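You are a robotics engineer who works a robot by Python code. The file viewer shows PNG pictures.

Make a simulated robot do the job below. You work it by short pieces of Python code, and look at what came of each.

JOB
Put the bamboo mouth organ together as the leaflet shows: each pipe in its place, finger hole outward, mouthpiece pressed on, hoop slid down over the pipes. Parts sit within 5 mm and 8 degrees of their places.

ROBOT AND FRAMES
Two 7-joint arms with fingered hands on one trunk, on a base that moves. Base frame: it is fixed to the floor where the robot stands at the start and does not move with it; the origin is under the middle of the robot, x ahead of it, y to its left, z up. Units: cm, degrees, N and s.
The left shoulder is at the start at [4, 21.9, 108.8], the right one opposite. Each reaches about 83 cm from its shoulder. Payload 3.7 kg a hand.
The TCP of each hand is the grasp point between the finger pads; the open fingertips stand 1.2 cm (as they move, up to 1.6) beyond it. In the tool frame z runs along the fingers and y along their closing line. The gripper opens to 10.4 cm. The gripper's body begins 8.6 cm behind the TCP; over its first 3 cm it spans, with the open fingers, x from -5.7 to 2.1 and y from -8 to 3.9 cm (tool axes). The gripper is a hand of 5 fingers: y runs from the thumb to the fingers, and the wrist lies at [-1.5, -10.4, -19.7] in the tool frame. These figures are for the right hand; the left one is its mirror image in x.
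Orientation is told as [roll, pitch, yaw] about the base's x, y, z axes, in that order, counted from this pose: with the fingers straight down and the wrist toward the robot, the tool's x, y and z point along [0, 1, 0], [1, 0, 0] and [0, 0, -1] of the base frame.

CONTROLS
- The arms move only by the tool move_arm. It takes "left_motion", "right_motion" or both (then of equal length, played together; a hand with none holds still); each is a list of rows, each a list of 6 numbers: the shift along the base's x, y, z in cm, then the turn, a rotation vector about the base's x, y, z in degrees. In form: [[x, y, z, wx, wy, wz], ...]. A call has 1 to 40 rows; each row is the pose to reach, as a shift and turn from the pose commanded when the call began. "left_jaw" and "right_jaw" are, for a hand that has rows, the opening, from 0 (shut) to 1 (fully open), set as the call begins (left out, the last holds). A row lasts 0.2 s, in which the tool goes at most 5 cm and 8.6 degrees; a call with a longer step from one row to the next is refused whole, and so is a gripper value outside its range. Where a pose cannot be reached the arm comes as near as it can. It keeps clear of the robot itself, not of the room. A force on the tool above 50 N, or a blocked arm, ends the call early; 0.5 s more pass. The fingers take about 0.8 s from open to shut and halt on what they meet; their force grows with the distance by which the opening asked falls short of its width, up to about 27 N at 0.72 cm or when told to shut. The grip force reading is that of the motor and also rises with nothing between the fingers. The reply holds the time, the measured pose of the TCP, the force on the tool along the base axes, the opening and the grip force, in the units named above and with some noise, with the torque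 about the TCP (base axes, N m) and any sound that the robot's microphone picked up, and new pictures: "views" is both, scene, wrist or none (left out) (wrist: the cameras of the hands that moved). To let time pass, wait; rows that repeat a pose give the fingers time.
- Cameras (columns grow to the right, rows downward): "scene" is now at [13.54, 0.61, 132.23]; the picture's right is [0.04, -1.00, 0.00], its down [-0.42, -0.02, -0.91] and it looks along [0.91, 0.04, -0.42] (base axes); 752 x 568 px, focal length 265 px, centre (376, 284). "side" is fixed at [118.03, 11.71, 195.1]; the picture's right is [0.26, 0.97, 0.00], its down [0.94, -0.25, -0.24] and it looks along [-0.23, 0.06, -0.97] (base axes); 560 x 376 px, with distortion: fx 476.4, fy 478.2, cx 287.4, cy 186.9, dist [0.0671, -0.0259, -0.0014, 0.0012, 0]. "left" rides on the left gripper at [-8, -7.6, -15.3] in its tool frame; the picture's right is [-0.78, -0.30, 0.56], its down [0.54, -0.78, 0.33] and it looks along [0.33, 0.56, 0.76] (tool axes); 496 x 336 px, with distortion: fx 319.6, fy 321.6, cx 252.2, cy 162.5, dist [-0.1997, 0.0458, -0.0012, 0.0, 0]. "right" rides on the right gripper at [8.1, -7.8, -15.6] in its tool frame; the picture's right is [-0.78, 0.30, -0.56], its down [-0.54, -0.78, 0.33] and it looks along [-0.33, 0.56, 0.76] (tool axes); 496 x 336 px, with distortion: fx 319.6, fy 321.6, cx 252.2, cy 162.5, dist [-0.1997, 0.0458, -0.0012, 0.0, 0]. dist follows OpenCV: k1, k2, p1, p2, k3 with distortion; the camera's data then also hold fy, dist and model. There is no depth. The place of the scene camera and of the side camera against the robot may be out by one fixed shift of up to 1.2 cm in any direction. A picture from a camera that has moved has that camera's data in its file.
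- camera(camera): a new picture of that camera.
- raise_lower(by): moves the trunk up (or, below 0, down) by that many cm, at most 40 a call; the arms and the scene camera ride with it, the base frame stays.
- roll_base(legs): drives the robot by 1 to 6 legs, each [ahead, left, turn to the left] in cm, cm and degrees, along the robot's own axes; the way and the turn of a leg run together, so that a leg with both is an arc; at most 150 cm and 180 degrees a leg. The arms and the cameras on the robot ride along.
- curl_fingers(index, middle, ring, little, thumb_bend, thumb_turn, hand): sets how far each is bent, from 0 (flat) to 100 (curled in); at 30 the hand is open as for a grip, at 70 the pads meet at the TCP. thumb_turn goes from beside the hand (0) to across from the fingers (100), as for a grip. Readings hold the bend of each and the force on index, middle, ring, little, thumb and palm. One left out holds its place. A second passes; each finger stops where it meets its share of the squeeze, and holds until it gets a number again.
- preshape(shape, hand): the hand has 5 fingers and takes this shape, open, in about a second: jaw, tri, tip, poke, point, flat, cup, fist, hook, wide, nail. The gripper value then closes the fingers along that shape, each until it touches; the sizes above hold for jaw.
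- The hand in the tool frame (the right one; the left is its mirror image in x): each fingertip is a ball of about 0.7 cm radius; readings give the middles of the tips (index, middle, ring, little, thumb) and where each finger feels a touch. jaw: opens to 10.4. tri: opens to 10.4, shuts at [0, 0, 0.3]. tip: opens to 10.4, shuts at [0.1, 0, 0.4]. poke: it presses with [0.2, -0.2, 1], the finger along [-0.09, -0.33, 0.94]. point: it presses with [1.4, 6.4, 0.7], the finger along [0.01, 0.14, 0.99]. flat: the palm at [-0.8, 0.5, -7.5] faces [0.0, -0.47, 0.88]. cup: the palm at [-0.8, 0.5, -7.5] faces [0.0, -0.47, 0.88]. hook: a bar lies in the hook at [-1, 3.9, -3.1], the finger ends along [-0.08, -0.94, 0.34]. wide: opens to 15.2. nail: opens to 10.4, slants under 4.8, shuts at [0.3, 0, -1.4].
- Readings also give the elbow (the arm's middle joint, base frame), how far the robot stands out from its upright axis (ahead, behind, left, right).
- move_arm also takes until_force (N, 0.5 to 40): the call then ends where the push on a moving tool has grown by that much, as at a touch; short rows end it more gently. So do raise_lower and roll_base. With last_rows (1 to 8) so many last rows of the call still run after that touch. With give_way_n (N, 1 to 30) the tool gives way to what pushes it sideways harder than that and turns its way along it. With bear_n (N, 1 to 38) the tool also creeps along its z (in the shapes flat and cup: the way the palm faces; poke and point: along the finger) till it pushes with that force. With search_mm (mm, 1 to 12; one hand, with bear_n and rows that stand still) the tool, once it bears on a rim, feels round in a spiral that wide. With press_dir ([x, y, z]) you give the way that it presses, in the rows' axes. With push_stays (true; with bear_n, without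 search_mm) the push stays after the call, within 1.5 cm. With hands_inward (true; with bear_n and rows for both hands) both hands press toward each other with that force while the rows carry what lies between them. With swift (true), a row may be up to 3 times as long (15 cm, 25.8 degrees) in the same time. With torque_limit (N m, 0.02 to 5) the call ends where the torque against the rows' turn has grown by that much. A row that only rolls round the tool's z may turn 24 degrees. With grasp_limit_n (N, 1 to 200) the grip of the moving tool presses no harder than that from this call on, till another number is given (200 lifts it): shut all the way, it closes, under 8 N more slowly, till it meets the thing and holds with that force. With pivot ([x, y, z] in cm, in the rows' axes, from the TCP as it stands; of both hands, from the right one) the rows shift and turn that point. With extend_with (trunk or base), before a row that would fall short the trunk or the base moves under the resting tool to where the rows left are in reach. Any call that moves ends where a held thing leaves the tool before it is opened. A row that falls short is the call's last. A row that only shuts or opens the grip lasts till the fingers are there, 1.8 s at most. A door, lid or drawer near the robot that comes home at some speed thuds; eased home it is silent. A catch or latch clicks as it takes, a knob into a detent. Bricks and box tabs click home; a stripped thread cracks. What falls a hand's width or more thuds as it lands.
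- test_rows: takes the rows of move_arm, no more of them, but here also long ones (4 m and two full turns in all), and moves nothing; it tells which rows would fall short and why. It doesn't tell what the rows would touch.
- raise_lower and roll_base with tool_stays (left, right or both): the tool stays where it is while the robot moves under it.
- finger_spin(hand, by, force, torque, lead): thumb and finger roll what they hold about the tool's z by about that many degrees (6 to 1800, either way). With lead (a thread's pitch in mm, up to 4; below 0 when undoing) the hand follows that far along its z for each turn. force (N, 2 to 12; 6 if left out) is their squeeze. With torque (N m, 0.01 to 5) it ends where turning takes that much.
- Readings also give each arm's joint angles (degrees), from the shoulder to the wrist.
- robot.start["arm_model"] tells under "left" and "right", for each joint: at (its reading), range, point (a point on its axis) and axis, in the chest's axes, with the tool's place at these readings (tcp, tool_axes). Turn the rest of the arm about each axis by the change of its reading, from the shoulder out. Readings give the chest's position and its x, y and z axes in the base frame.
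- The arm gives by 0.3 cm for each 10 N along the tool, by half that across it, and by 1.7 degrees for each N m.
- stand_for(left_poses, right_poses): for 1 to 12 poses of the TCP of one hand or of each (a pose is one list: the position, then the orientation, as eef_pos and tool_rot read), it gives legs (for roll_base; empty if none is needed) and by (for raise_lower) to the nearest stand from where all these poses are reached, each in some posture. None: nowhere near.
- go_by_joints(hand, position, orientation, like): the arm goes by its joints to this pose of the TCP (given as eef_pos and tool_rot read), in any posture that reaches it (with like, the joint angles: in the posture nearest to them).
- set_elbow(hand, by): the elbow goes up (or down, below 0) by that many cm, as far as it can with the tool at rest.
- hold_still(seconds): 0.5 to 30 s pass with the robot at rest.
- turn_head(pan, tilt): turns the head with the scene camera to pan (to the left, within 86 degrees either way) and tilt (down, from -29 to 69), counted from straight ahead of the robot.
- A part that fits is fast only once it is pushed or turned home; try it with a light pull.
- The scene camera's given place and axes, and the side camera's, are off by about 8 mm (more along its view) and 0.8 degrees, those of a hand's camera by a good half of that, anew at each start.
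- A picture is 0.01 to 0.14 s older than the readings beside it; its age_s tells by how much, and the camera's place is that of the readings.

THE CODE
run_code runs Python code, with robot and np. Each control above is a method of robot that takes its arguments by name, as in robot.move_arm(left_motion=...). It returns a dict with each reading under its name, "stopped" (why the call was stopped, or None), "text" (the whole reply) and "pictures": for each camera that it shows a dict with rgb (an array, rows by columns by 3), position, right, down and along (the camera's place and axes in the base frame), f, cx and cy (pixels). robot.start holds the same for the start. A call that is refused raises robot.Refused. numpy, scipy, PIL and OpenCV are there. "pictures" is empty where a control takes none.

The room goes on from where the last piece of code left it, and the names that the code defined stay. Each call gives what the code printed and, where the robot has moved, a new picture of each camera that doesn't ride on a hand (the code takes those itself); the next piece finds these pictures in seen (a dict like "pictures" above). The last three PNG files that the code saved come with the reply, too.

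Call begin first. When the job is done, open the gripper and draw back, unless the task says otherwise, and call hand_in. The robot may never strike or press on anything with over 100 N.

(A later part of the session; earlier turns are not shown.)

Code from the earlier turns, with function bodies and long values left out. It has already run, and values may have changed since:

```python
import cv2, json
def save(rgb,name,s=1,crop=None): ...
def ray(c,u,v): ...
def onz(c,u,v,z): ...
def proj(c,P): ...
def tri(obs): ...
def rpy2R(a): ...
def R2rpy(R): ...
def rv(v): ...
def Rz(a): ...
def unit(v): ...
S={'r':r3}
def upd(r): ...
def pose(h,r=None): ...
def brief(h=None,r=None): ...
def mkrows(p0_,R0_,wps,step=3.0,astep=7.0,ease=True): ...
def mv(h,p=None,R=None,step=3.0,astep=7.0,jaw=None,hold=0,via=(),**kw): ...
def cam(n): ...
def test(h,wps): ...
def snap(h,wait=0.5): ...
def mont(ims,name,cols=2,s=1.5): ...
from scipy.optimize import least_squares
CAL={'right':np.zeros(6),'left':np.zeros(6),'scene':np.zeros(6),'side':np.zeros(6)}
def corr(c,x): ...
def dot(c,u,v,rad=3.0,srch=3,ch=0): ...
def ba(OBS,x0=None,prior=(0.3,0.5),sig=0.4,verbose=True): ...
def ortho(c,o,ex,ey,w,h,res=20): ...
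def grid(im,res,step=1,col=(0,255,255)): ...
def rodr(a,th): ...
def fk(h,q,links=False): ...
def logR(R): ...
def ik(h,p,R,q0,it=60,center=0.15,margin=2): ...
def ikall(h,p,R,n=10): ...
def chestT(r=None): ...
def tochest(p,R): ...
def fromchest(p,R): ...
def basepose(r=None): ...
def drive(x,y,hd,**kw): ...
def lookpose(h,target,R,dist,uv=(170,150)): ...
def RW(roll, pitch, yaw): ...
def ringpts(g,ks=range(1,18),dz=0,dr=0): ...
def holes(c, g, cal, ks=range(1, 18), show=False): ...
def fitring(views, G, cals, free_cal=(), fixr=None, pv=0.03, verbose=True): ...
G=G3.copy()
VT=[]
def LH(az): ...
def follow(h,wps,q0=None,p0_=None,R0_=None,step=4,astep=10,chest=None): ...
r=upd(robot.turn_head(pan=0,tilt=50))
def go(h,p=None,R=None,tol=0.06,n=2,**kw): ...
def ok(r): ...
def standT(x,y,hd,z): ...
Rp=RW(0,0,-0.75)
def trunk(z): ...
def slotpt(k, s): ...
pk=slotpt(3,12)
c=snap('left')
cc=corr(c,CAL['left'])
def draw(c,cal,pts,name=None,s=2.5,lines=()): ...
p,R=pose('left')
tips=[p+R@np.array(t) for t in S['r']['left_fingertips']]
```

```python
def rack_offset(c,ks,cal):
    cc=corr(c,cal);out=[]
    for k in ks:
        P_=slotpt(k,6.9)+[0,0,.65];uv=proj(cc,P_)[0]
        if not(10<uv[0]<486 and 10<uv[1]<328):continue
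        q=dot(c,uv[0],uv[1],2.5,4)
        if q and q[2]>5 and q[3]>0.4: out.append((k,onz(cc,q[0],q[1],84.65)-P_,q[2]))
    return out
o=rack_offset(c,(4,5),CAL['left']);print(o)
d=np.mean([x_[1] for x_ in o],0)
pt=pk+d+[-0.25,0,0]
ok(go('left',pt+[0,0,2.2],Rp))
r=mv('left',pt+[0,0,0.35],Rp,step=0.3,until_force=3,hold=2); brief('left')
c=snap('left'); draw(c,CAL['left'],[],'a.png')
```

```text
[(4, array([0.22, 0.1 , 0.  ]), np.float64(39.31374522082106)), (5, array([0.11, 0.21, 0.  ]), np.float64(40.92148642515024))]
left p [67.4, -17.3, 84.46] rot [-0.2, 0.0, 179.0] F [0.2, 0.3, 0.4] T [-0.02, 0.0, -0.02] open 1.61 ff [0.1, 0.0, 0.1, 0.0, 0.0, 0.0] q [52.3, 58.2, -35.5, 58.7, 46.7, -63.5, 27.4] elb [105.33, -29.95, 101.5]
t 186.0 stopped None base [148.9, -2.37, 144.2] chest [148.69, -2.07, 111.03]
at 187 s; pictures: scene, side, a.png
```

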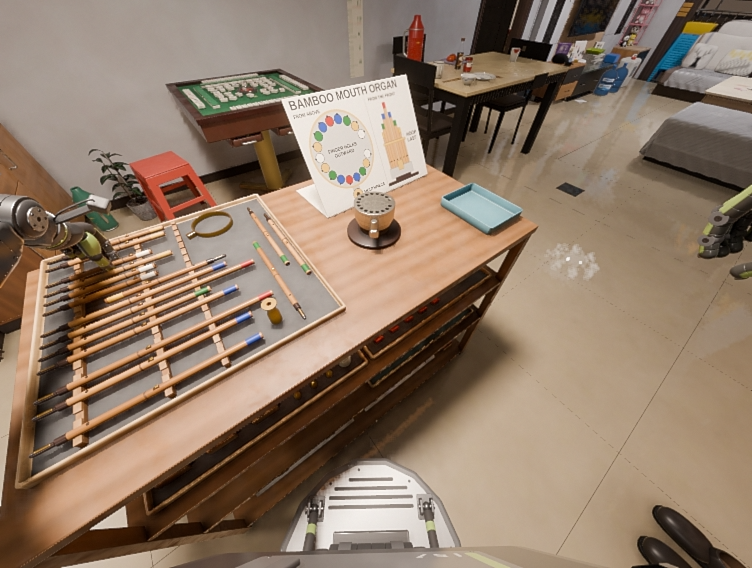

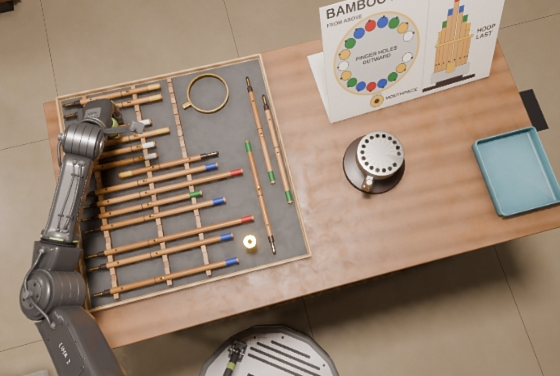

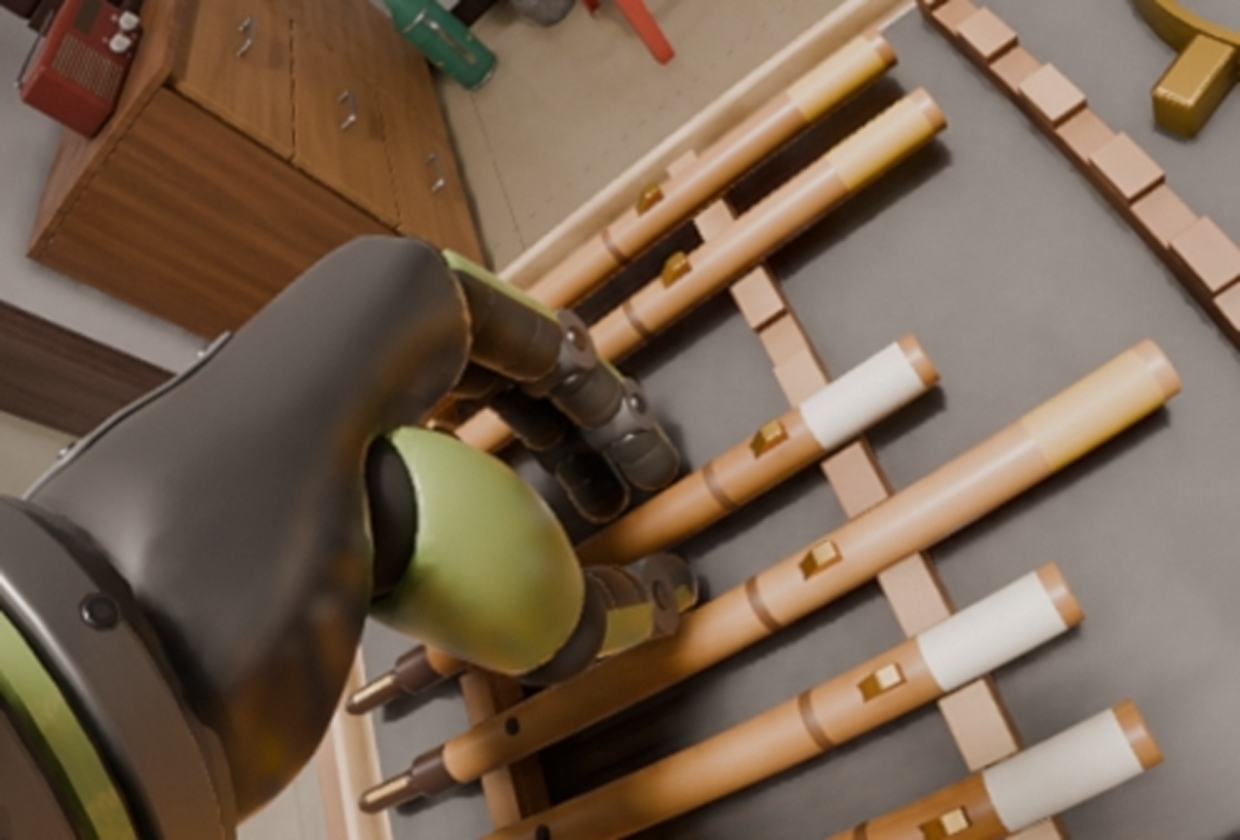

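```python
r=upd(robot.move_arm(left_motion=[[0,0,-0.1,0,0,0]]*4,left_jaw=0,grasp_limit_n=14)); print(r['text'][:900])
p,R=pose('left')
r=mv('left',p+[0,0,1.5],R,step=0.5); brief('left')
r=mv('left',p+[0,0,7],R,step=1.5); brief('left'); print(r['left_fingertips'])
c=snap('left'); draw(c,CAL['left'],[],'a.png')
```

```text
t: 187.8
left_eef_pos: [67.47, -17.4, 84.3]
left_tool_rot: [-0.2, 0.0, 179.0]
left_contact_force: [-0.5, 0.0, -0.2]
left_mean force: [0.08, 0.19, -0.01]
left_torque: [0.02, -0.01, -0.02]
left_opening: 0.58
left_grasp_force: 14.2
left_shape: tri
left_bend: [71.0, 71.0, 98.0, 99.0, 73.0, 100.0]
left_finger forces: [0.2, 0.0, 0.1, 0.0, 0.0, 0.0]
left_fingertips: [[-0.77, 0.55, 0.25], [0.99, 0.55, 0.14], [2.48, -0.73, -6.0], [3.53, -0.77, -6.55], [-0.1, -0.1, -0.14]]
left_joint angles: [52.2, 58.1, -35.5, 58.6, 46.7, -63.3, 27.4]
left_elbow: [104.73, -30.05, 101.67]
right_eef_pos: [145.54, 49.47, 108.8]
right_tool_rot: [0.2, -0.1, 153.9]
right_contact_force: [-0.2, 0.1, 0.3]
right_mean force: [-0.06, 0.22, 0.1]
right_torque: [-0.03, 0.0, -0.04]
right_opening: 1.8
right_grasp_force: 0.0
right_shape: jaw
right_bend: [64.0, 64.0, 64.0, 64.0, 63.0, 100.0]
right_finger forces: [0.1, 0.1, 0.1, 0.0
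left p [67.46, -17.34, 85.64] rot [-0.2, 0.0, 179.0] F [0.8, 1.0, 0.1] T [-0.01, 0.0, -0.02] open 0.0 ff [1.0, 0.1, 0.0, 0.0, 0.3, 0.0] q [53.5, 58.5, -35.2, 59.4, 46.7, -65.2, 27.1] elb [104.75, -30.04, 102.16]
t 188.9 stopped None base [148.9, -2.37, 144.2] chest [148.69, -2.08, 111.03]
left p [67.48, -17.21, 91.41] rot [0.2, -0.1, 178.9] F [0.2, -0.7, -0.5] T [0.03, -0.01, 0.03] open 0.0 ff [2.3, 0.1, 0.1, 0.1, 1.3, 0.0] q [60.2, 58.8, -34.6, 60.5, 45.9, -72.7, 25.1] elb [104.16, -29.71, 104.07]
t 190.2 stopped None base [148.9, -2.37, 144.2] chest [148.69, -2.08, 111.03]
[[-0.93, 0.36, 0.4], [0.9, 0.3, 0.38], [2.47, -0.64, -6.53], [3.73, -0.52, -6.98], [-0.01, -0.19, 0.25]]
at 191 s; pictures: scene, side, a.png
```

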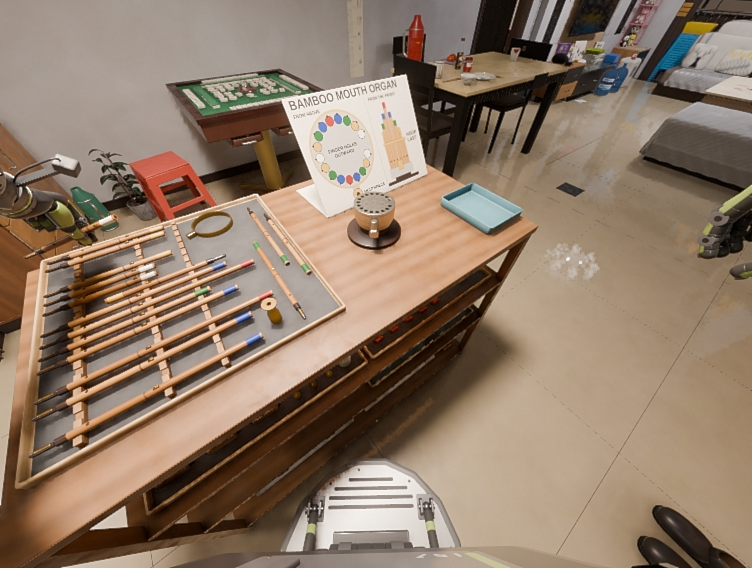

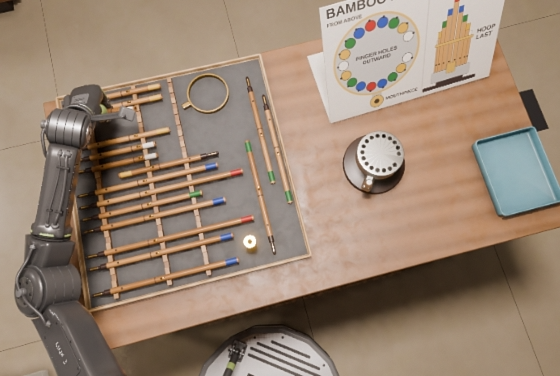

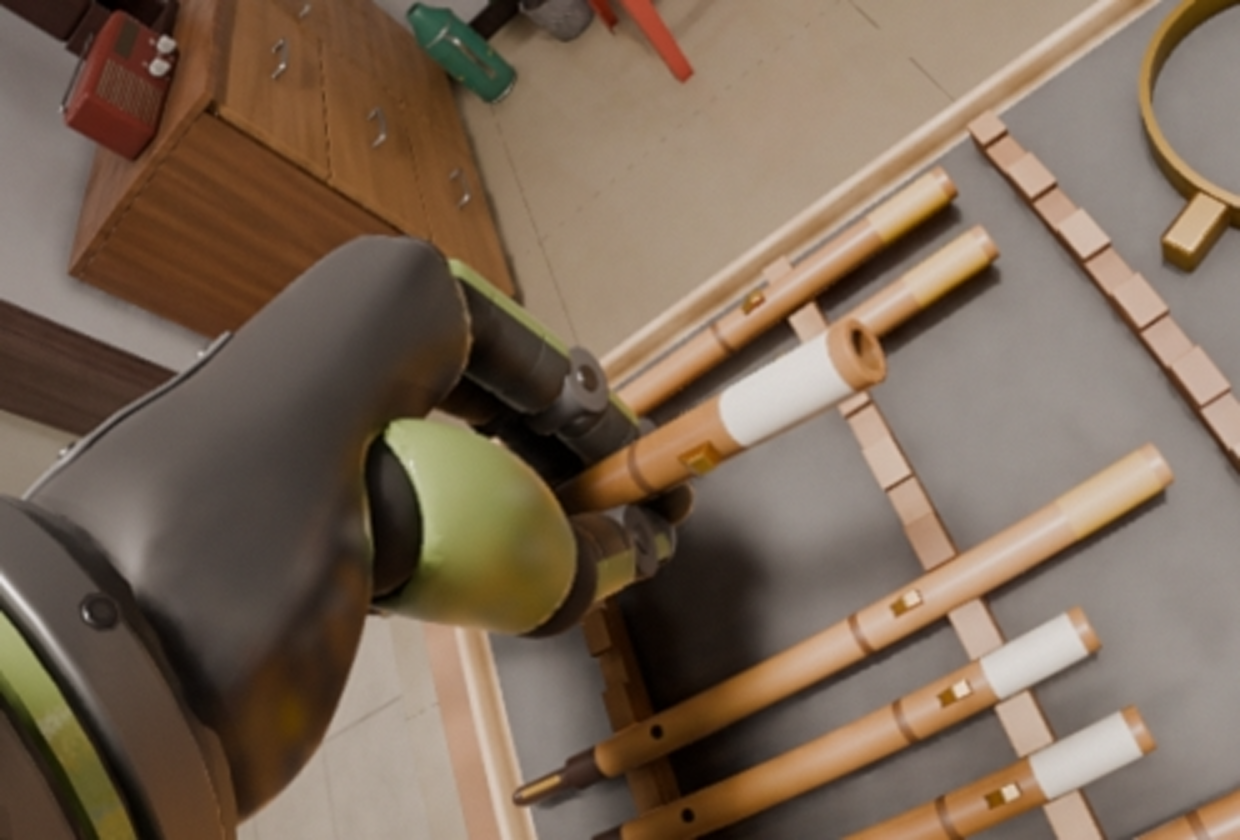

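```python
r=upd(robot.turn_head(pan=45,tilt=35)); cs=r['pictures']['scene']
p,R=pose('left'); uv=proj(cs,p)[0]; print(uv)
u0,v0=int(uv[0])-80,int(uv[1])-70
save(cs['rgb'],'a.png',7,(u0,v0,u0+160,v0+130)); print(u0,v0)
c=snap('left'); draw(c,CAL['left'],[],'b.png',2.5); brief('left')
```

```text
[364.4  262.24]
284 192
left p [67.56, -17.21, 91.38] rot [0.3, -0.1, 178.9] F [-0.4, 0.4, 0.0] T [-0.01, 0.02, 0.02] open 0.0 ff [2.8, 0.0, 0.1, 0.0, 1.4, 0.0] q [60.1, 58.8, -34.6, 60.5, 46.0, -72.7, 25.1] elb [104.16, -29.71, 104.07]
t 192.7 stopped None base [148.9, -2.37, 144.2] chest [148.68, -2.08, 111.03]
at 193 s; pictures: scene, side, a.png, b.png
```

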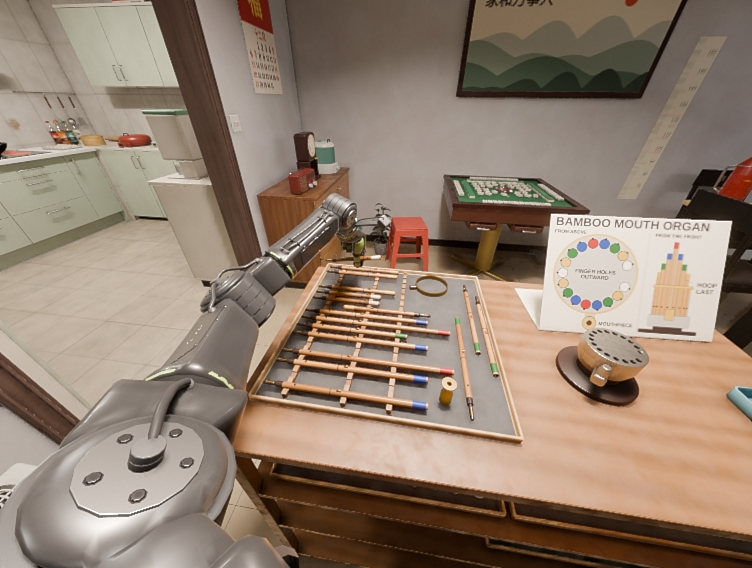

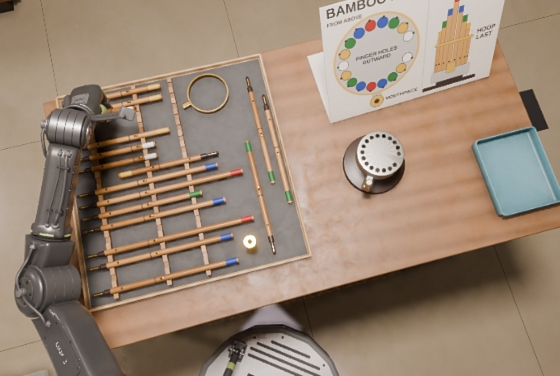

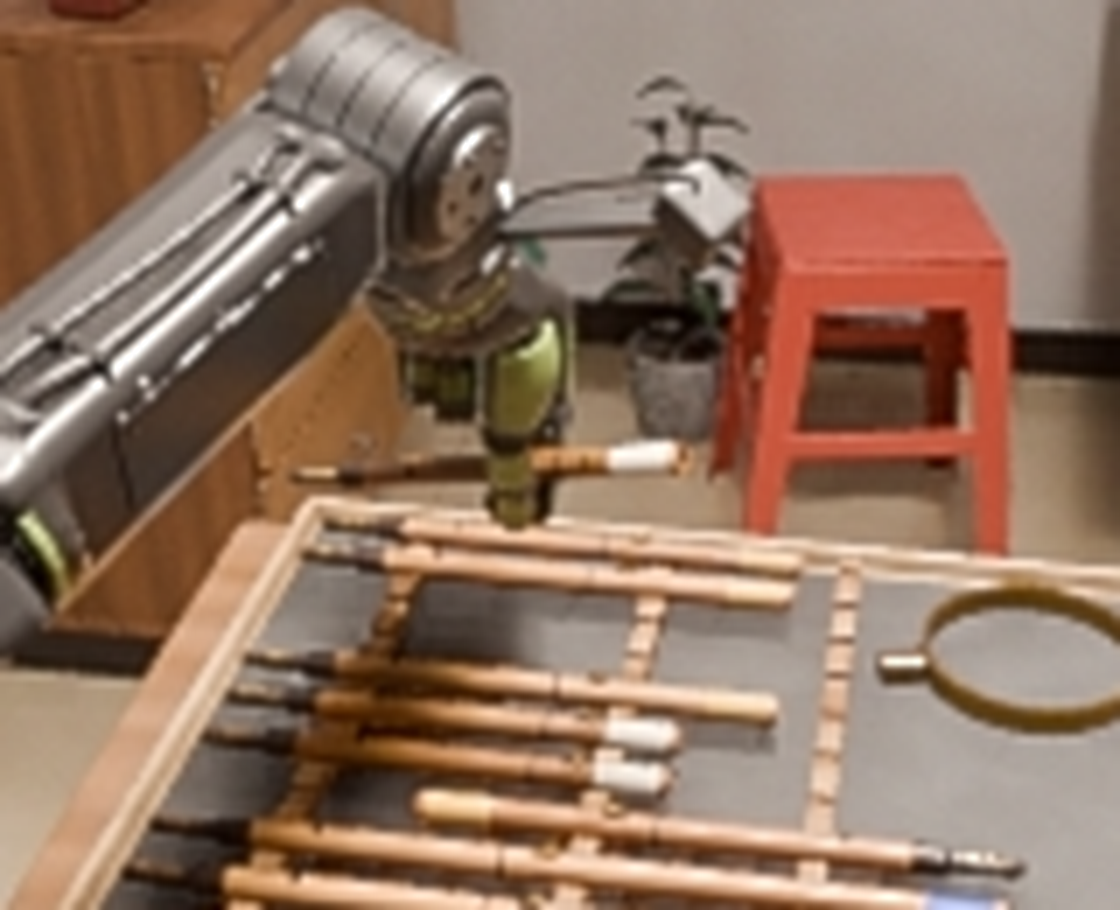

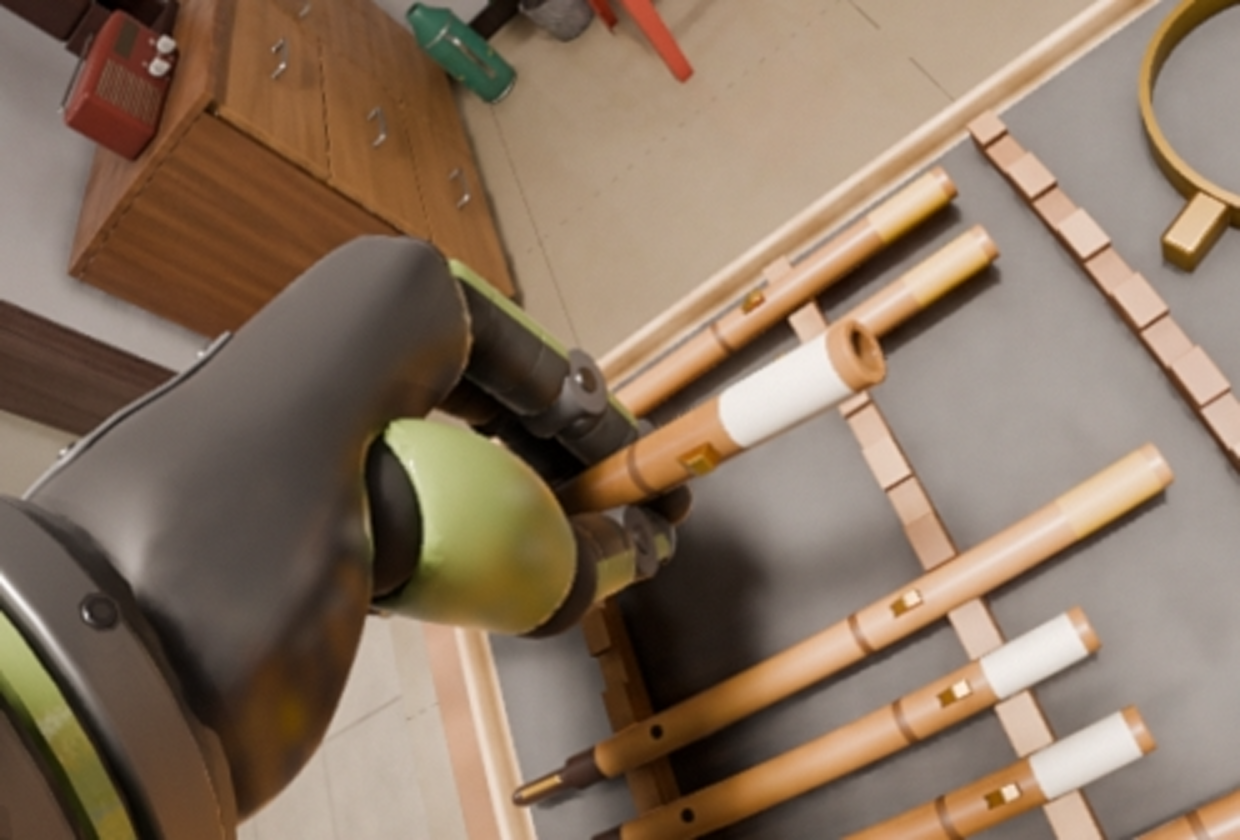

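```python
LEN={'W':20.0,'Y':24.0,'G':28.4,'B':33.3,'R':38.6}
sc=lambda u,v:((u+0.5)/7-0.5+284,(v+0.5)/7-0.5+192)
known=[(slotpt(4,24),sc(773,708)),(slotpt(4,0),sc(247,656)),(slotpt(1,24),sc(791,597)),(slotpt(5,20),sc(677,737)),(slotpt(5,0),sc(228,688)),(slotpt(6,20),sc(668,781)),(slotpt(6,0),sc(200,733)),(slotpt(8,0),sc(152,822))]
SC_OBS=[(cs,P_,uv) for P_,uv in known]
x0=np.zeros(6)
def fitscene(x0):
    def f(x): return np.concatenate([(proj(corr(c_,x),P_)[0]-uv)/0.4 for c_,P_,uv in SC_OBS]+[x[:3]/1.0,x[3:]/0.8])
    s=least_squares(f,x0,loss='soft_l1');print(s.x,np.sqrt((s.fun[:-6]**2).mean())*0.4,np.sqrt(np.diag(np.linalg.inv(s.jac.T@s.jac))));return s.x
x0=fitscene(x0)
ims=[]
for c_ in (cs,seen['scene']):
    H,im=holes(c_,G,x0,show=True);ims.append(im)
    SC_OBS+=[(c_,ringpts(G,[k])[0],H[k]) for k in H]
    break
mont(ims,'a.png',2,1)
CAL['scene']=fitscene(x0)
cl_=corr(c,CAL['left']);cs_=corr(cs,CAL['scene'])
px=lambda u,v,s=2.5:((u+0.5)/s-0.5,(v+0.5)/s-0.5)
top=tri([(cl_,*px(858,353)),(cs_,*sc(682,457))]);print(top)
# direction from the plane of the axis in each picture
n1=np.cross(ray(cl_,*px(858,353))[1],ray(cl_,*px(600,487))[1]); n2=np.cross(ray(cs_,*sc(682,457))[1],ray(cs_,*sc(292,473))[1])
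dd=unit(np.cross(n1,n2));dd*=np.sign(dd[1]);print(dd,top[0]-20*dd, slotpt(3,0),slotpt(3,20))
```

```text
[ 0.28 -0.47  0.38 -0.04  1.24  0.24] 0.2770112272134803 [0.75 0.66 0.35 0.46 0.52 0.24]
[ 0.41 -0.34  1.45  0.05  1.05  0.09] 0.2998457173700032 [0.35 0.34 0.11 0.26 0.24 0.12]
(array([ 69.04, -10.09,  94.98]), [np.float64(0.01000669258204673), np.float64(0.01000669258204566)])
[0.27 0.92 0.27] [ 63.57 -28.53  89.53] [ 67.48 -29.34  84.  ] [67.74 -9.34 84.  ]
at 193 s; pictures: a.png
```

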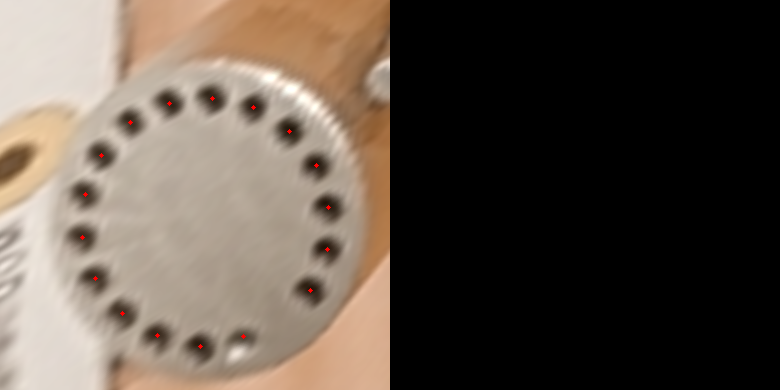

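```python
obs=[(cl_,20,px(858,353)),(cl_,14.5,px(648,466)),(cl_,17.0,px(738,420)),(cs_,20,sc(682,457)),(cs_,0,sc(292,473)),(cs_,17.0,sc(607,460))]
def f(z):
    d=unit([z[3],1,z[4]]);return np.concatenate([proj(c_,z[:3]+s*d)[0]-uv for c_,s,uv in obs])
s=least_squares(f,[64,-28,90,0.2,0.2]);print(s.x,s.fun,np.sqrt(np.diag(np.linalg.inv(s.jac.T@s.jac)))*0.6)
d=unit([s.x[3],1,s.x[4]]);F0=s.x[:3];print(F0+12.3*d,pose('left')[0])
sd=cam('side')
im=draw(sd,np.zeros(6),[F0,F0+20*d,slotpt(4,0),slotpt(4,24),slotpt(0,24),slotpt(8,0)],None,6)
save(im[400:1200,200:1200],'a.png')
```

```text
[ 64.06 -28.75  89.85   0.27   0.27] [ 0.28  0.08  0.97 -0.15 -1.31  0.18  0.09  0.04 -0.54 -0.2   1.51 -0.05] [0.13 0.11 0.15 0.01 0.01]
[ 67.13 -17.26  93.  ] [ 67.56 -17.21  91.38]
at 193 s; pictures: a.png
```

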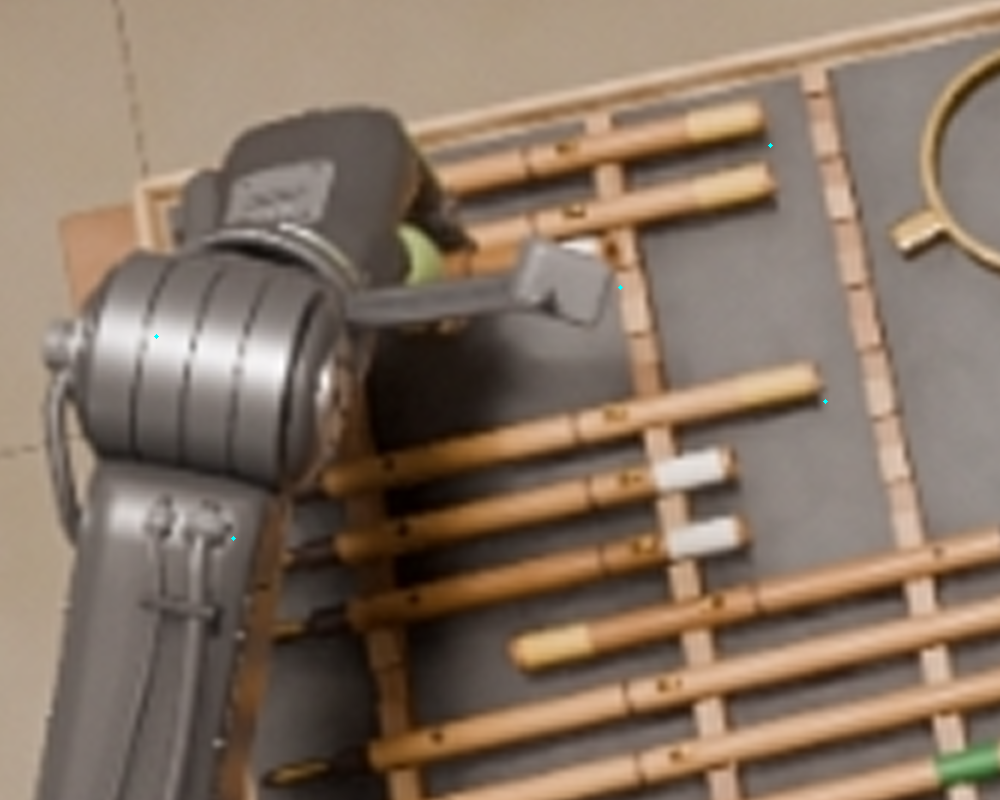

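```python
def align(a,b):
    a=unit(a);b=unit(b);ax=np.cross(a,b);s_=np.linalg.norm(ax)
    return np.eye(3) if s_<1e-9 else rodr(ax/s_,np.arctan2(s_,a@b))
p,R=pose('left');Pm=F0+12.3*d;Rf=align(d,[0.013,1,0])
off=np.array([0.15,0.15,0])
Pt=slotpt(3,12.3)+off
ok(go('left',Pt+[0,0,4]+Rf@(p-Pm),Rf@R,step=0.8,astep=2.5)); brief('left')
c=snap('left');cs=cam('scene')
pts=[slotpt(3,s_)+off+[0,0,4] for s_ in (0,14.5,17,20)]
draw(c,CAL['left'],pts,'a.png')
im=draw(cs,CAL['scene'],pts,None,7);save(im[192*7:322*7,284*7:444*7],'b.png')
```

```text
left p [68.33, -17.1, 86.36] rot [15.2, -1.8, -167.5] F [-0.9, -0.7, 0.4] T [0.0, 0.01, 0.0] open 0.0 ff [2.8, 0.0, 0.0, 0.0, 1.7, 0.0] q [60.3, 51.4, -43.5, 59.0, 25.5, -80.7, 41.8] elb [103.44, -25.8, 101.97]
t 196.2 stopped None base [148.9, -2.37, 144.2] chest [148.68, -2.05, 111.03]
at 197 s; pictures: scene, side, a.png, b.png
```

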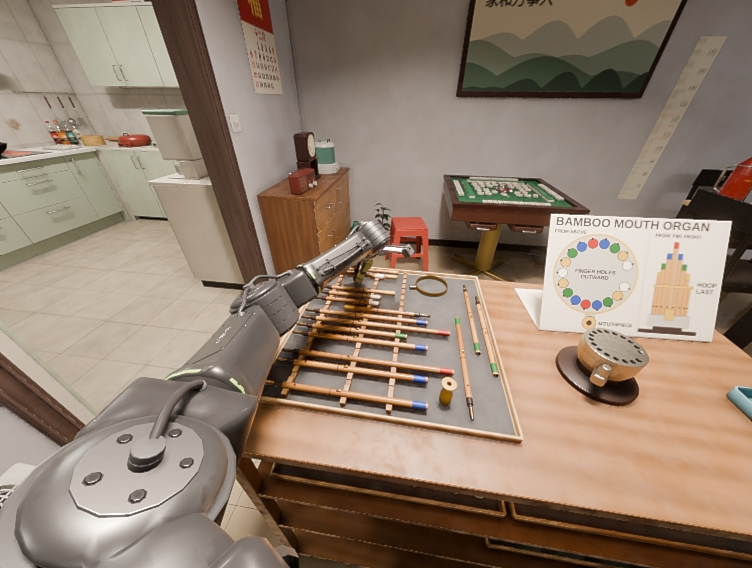

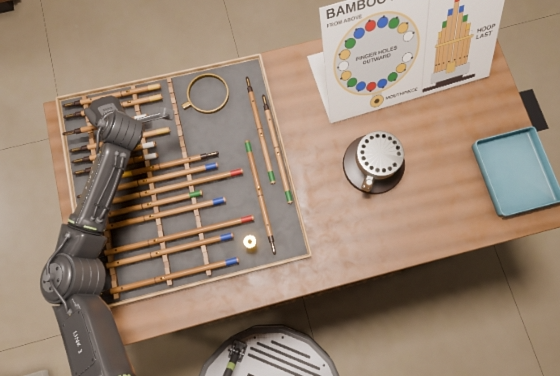

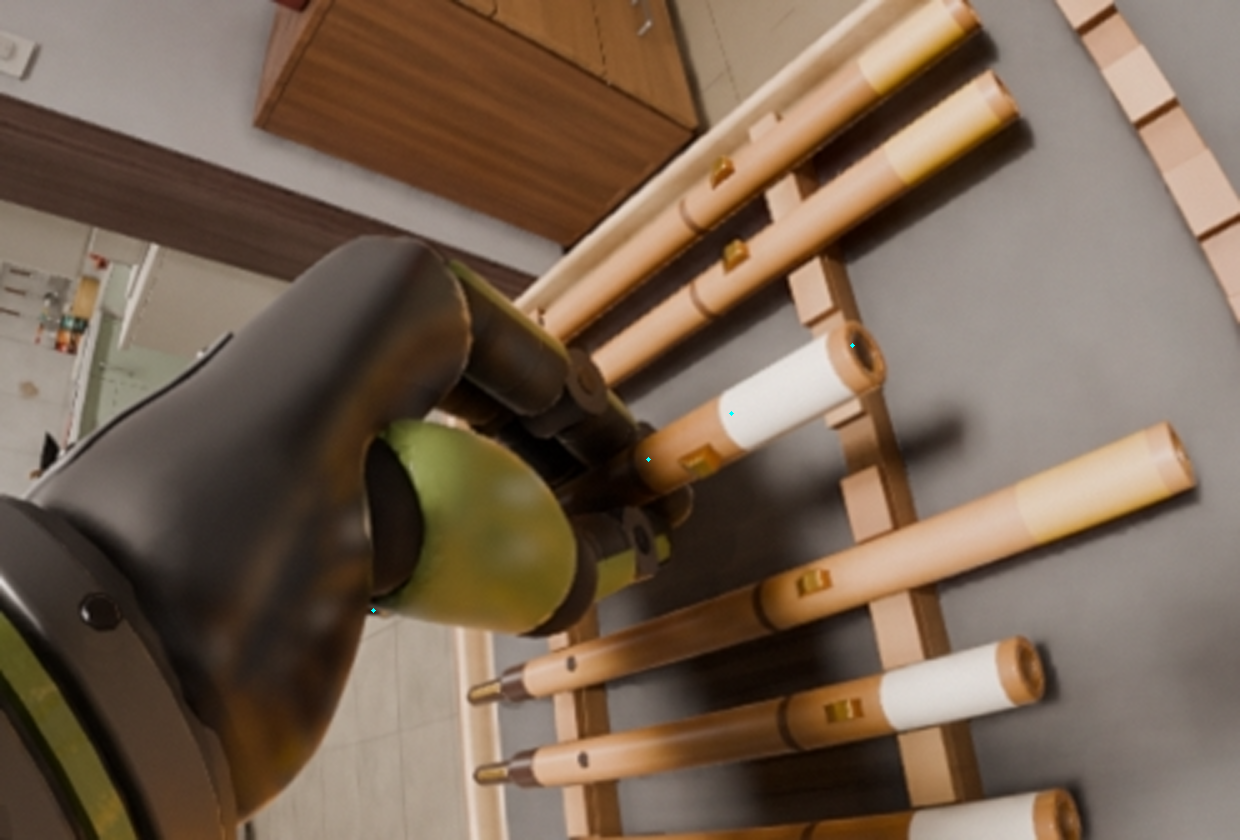

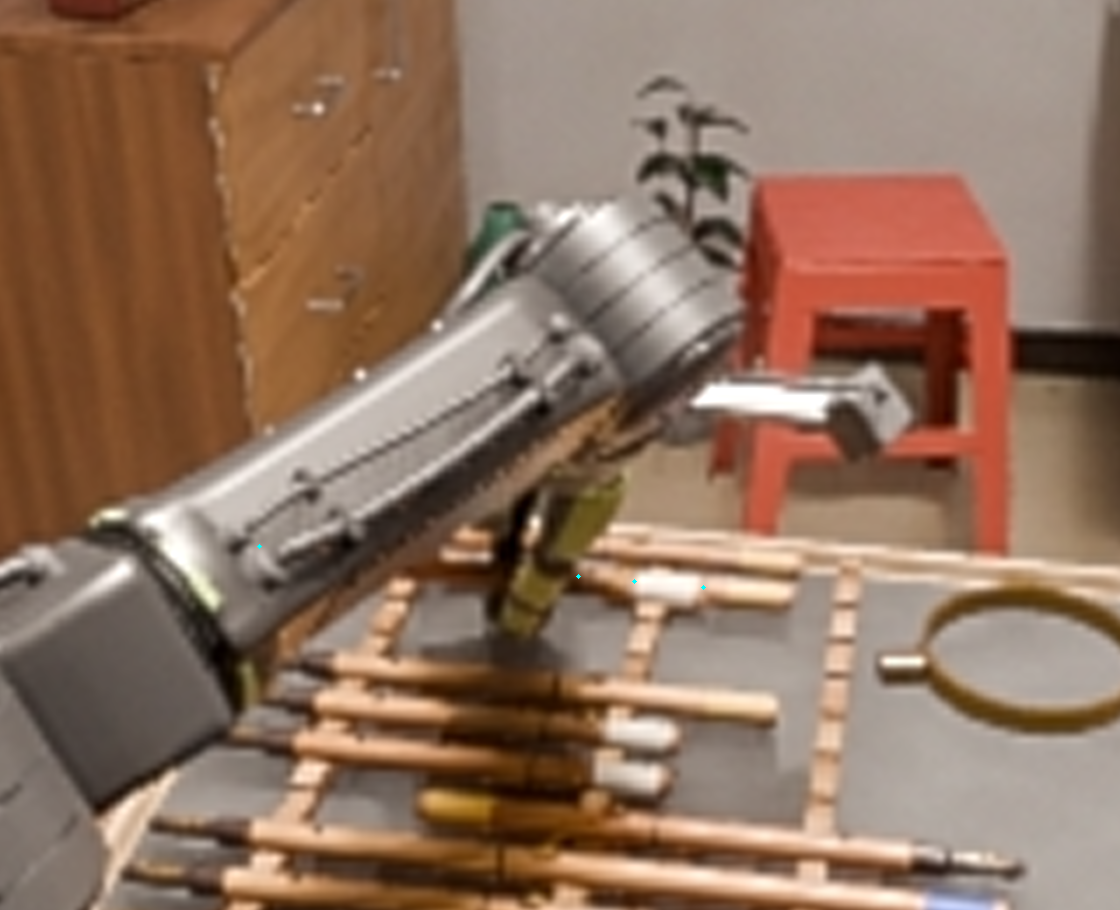

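```python
p,R=pose('left')
r=mv('left',[p[0]+0.1,p[1],83.2],R,step=0.25,until_force=1.5,hold=1); brief('left')
r=upd(robot.curl_fingers(hand='left',index=66,middle=66)); brief('left'); print(r['left_fingertips'],r['left_bend'])
c=snap('left')
draw(c,CAL['left'],[slotpt(3,s_)+off for s_ in (0,14.5,17,20)],'a.png')
```

```text
STOPPED stopped in row 12 (left hand): the force on the tool changed by as much as was asked; the commanded pose now lies on the row's line, as far along as the tool got
left p [68.37, -17.09, 84.05] rot [15.2, -1.9, -167.5] F [-0.3, 0.5, 0.1] T [-0.01, 0.01, 0.01] open 0.0 ff [2.6, 0.0, 0.1, 0.0, 1.8, 0.1] q [57.9, 50.9, -43.4, 58.2, 25.0, -78.3, 43.2] elb [103.71, -25.67, 101.02]
t 199.7 stopped stopped in row 12 (left hand): the force on the tool changed by as much as was asked; the commanded pose now lies on the row's line, as far along as the tool got base [148.9, -2.37, 144.2] chest [148.69, -2.05, 111.03]
left p [68.39, -17.15, 83.98] rot [15.2, -1.9, -167.5] F [0.8, -0.8, 1.3] T [-0.03, 0.02, 0.02] open 0.17 ff [1.9, 0.1, 0.0, 0.0, 0.0, 0.0] q [57.8, 50.9, -43.4, 58.4, 24.9, -78.5, 43.3] elb [103.71, -25.67, 101.02]
t 201.0 stopped None base [148.9, -2.37, 144.2] chest [148.72, -2.06, 111.03]
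[[-0.98, 1.0, 0.4], [1.11, 1.26, 0.47], [2.51, -0.51, -6.61], [3.56, -0.52, -7.06], [0.13, -0.3, 0.25]] [67.0, 66.0, 100.0, 100.0, 70.0, 100.0]
at 202 s; pictures: scene, side, a.png
```

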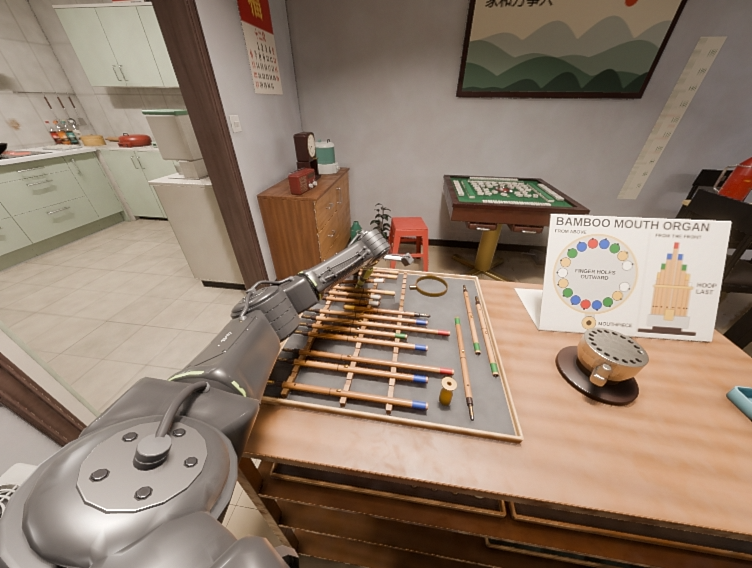

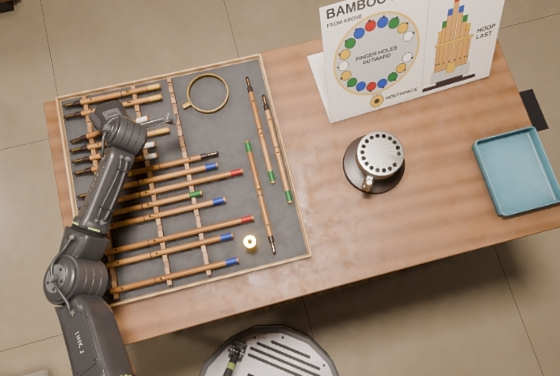

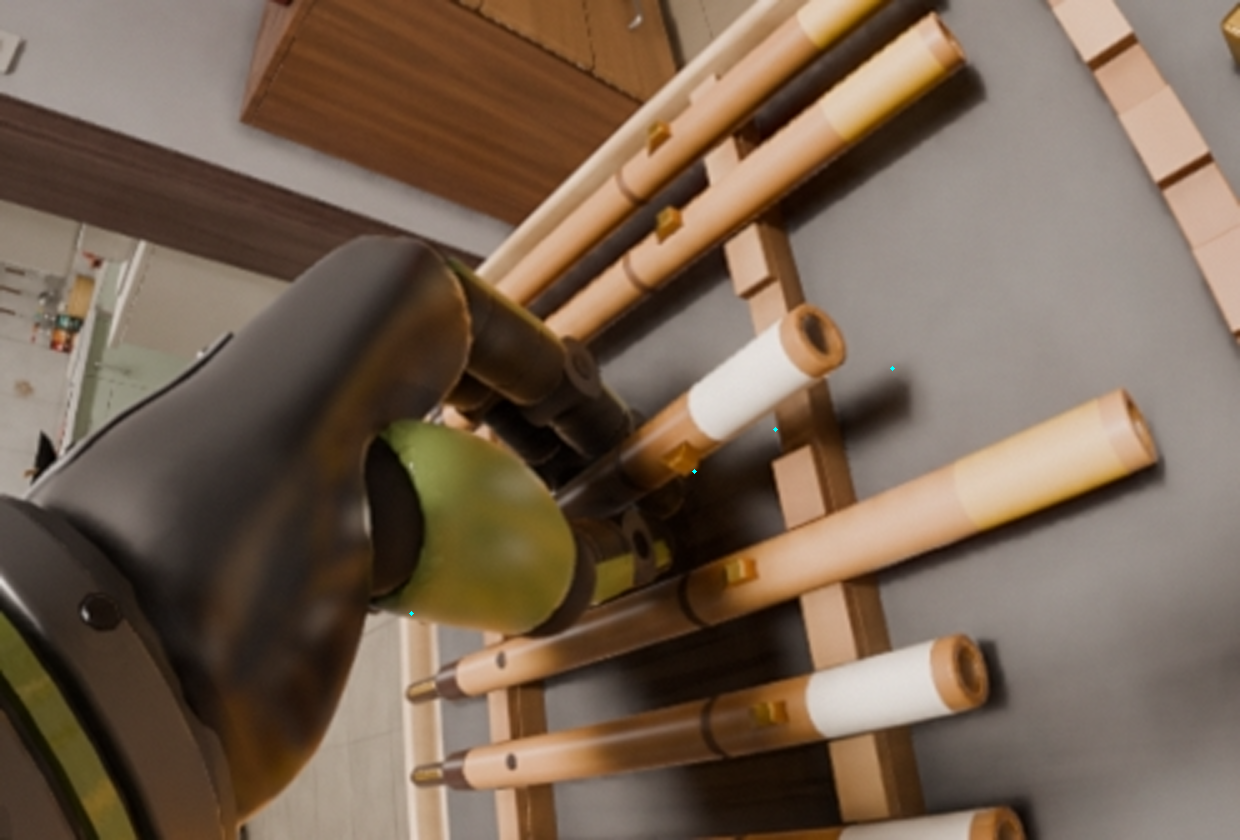

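```python
p,R=pose('left')
r=mv('left',p+[0.15,0,0.2],R,hold=1)
r=upd(robot.curl_fingers(hand='left',index=62,middle=62)); brief('left'); print(r['left_fingertips'],r['left_bend'])
c=snap('left')
im1=draw(c,CAL['left'],[slotpt(3,s_)+off for s_ in (0,14.5,17,20)],None,2)
r=upd(robot.curl_fingers(hand='left',index=58,middle=58)); brief('left'); print(r['left_fingertips'],r['left_bend'])
c=snap('left')
im2=draw(c,CAL['left'],[slotpt(3,s_)+off for s_ in (0,14.5,17,20)],None,2)
mont([im1,im2],'a.png',1,1)
```

```text
STOPPED stopped in row 2 (left hand): the held thing left the tool; the commanded pose is now the measured one
left p [68.48, -16.91, 84.11] rot [15.2, -1.7, -167.5] F [-0.1, -0.6, -0.7] T [0.02, 0.03, -0.01] open 0.64 ff [0.0, 0.2, 0.0, 0.1, 0.0, 0.1] q [57.7, 51.0, -43.3, 58.7, 24.9, -78.7, 43.4] elb [103.54, -25.98, 101.09]
t 204.3 stopped None base [148.9, -2.37, 144.2] chest [148.68, -2.05, 111.03]
[[-0.48, 1.74, 0.36], [1.1, 1.7, 0.36], [2.51, -0.51, -6.61], [3.56, -0.52, -7.06], [0.0, -0.23, 0.16]] [62.0, 62.0, 100.0, 100.0, 71.0, 100.0]
left p [68.48, -16.92, 84.11] rot [15.2, -1.7, -167.5] F [-0.9, -0.6, 0.4] T [-0.01, 0.03, -0.01] open 1.25 ff [0.0, 0.0, 0.1, 0.0, 0.1, 0.0] q [57.7, 51.0, -43.3, 58.7, 24.9, -78.7, 43.4] elb [103.54, -25.98, 101.09]
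t 205.7 stopped None base [148.9, -2.37, 144.2] chest [148.68, -2.05, 111.03]
[[-0.61, 2.39, 0.41], [1.14, 2.33, 0.39], [2.51, -0.51, -6.61], [3.56, -0.52, -7.06], [0.0, -0.23, 0.16]] [57.0, 57.0, 100.0, 100.0, 73.0, 100.0]
at 206 s; pictures: scene, side, a.png
```

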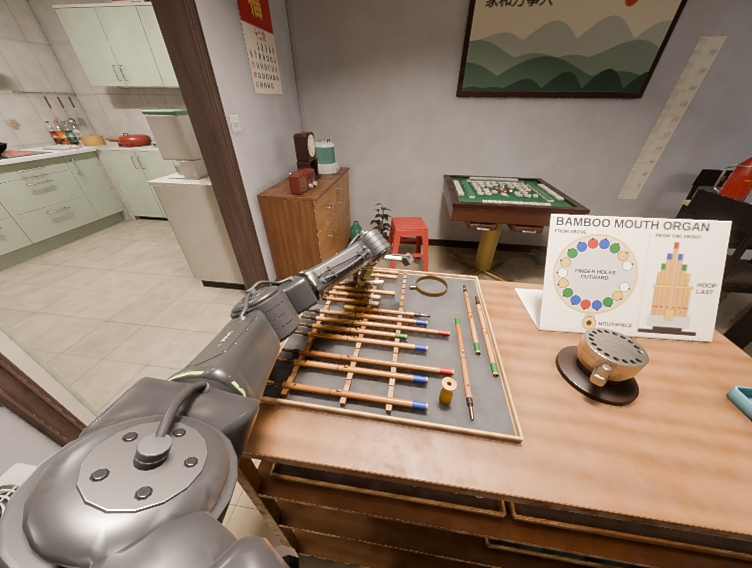

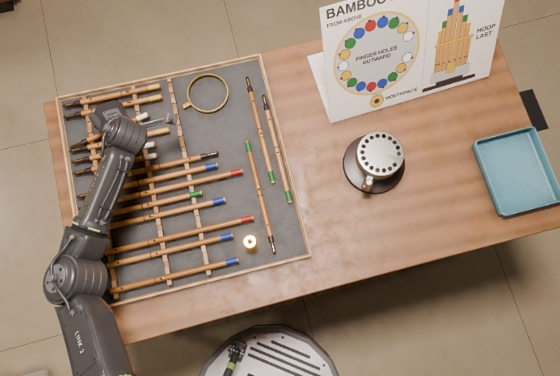

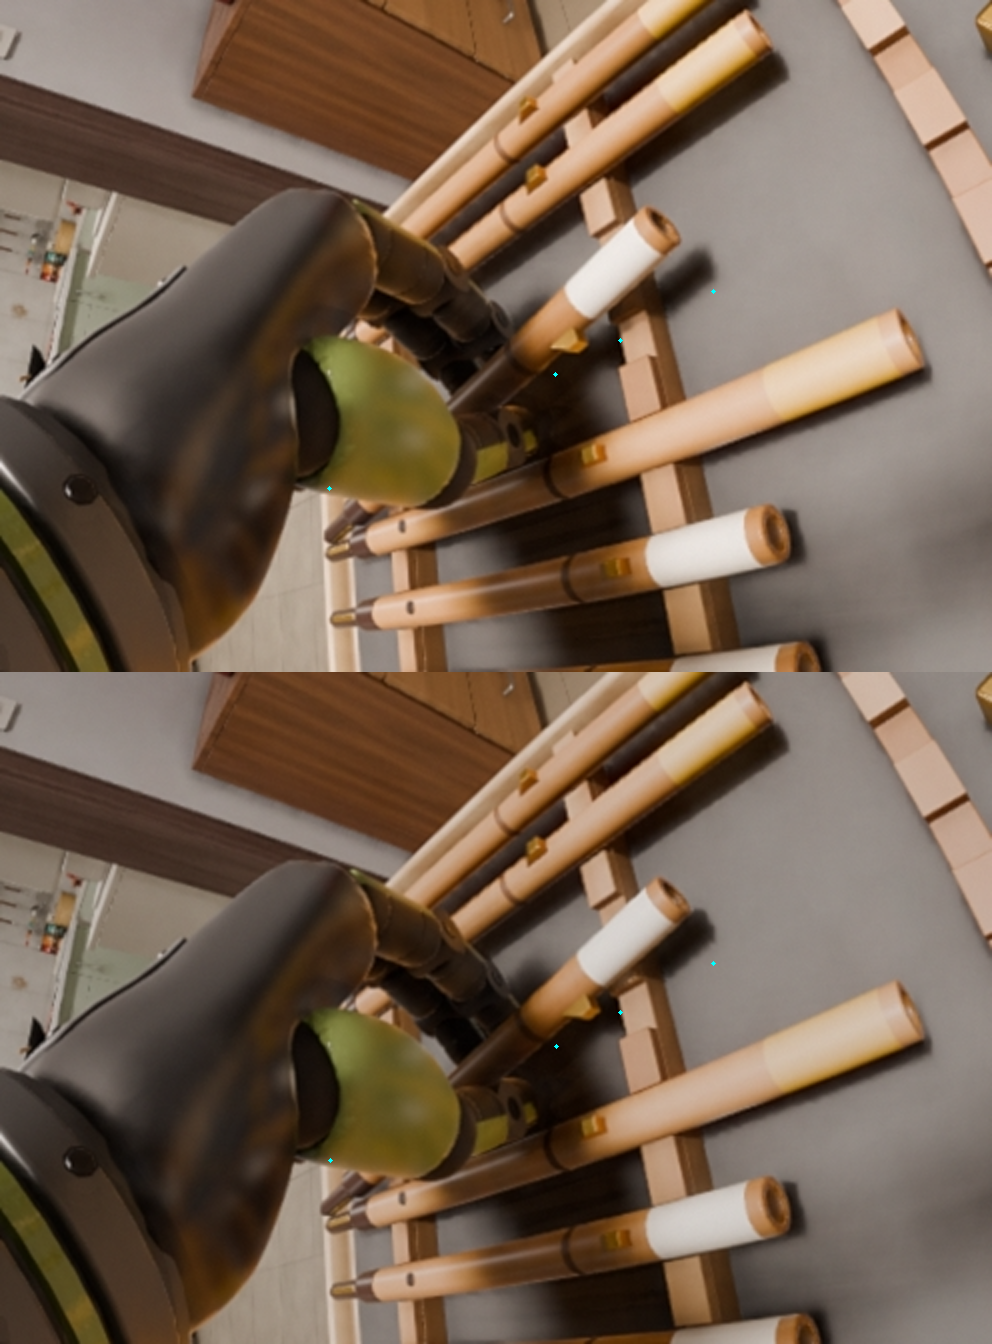

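```python
p,R=pose('left')
r=mv('left',p+[0.25,0,1.2],R,step=0.3); r=mv('left',p+[0.3,0,4],R,step=0.7)
ok(go('left',[69.5,-24,91],RW(0,0,0),tol=0.3))
upd(robot.preshape(shape='tri',hand='left')); mv('left',jaw=0.2,hold=4)
c1=snap('left')
ok(go('left',[76,-20,92],RW(0,-10,25),tol=0.3))
c2=snap('left')
mont([draw(c1,CAL['left'],[],None,2.5),draw(c2,CAL['left'],[],None,2.5)],'a.png',1,1)
```

```text
at 216 s; pictures: scene, side, a.png
```

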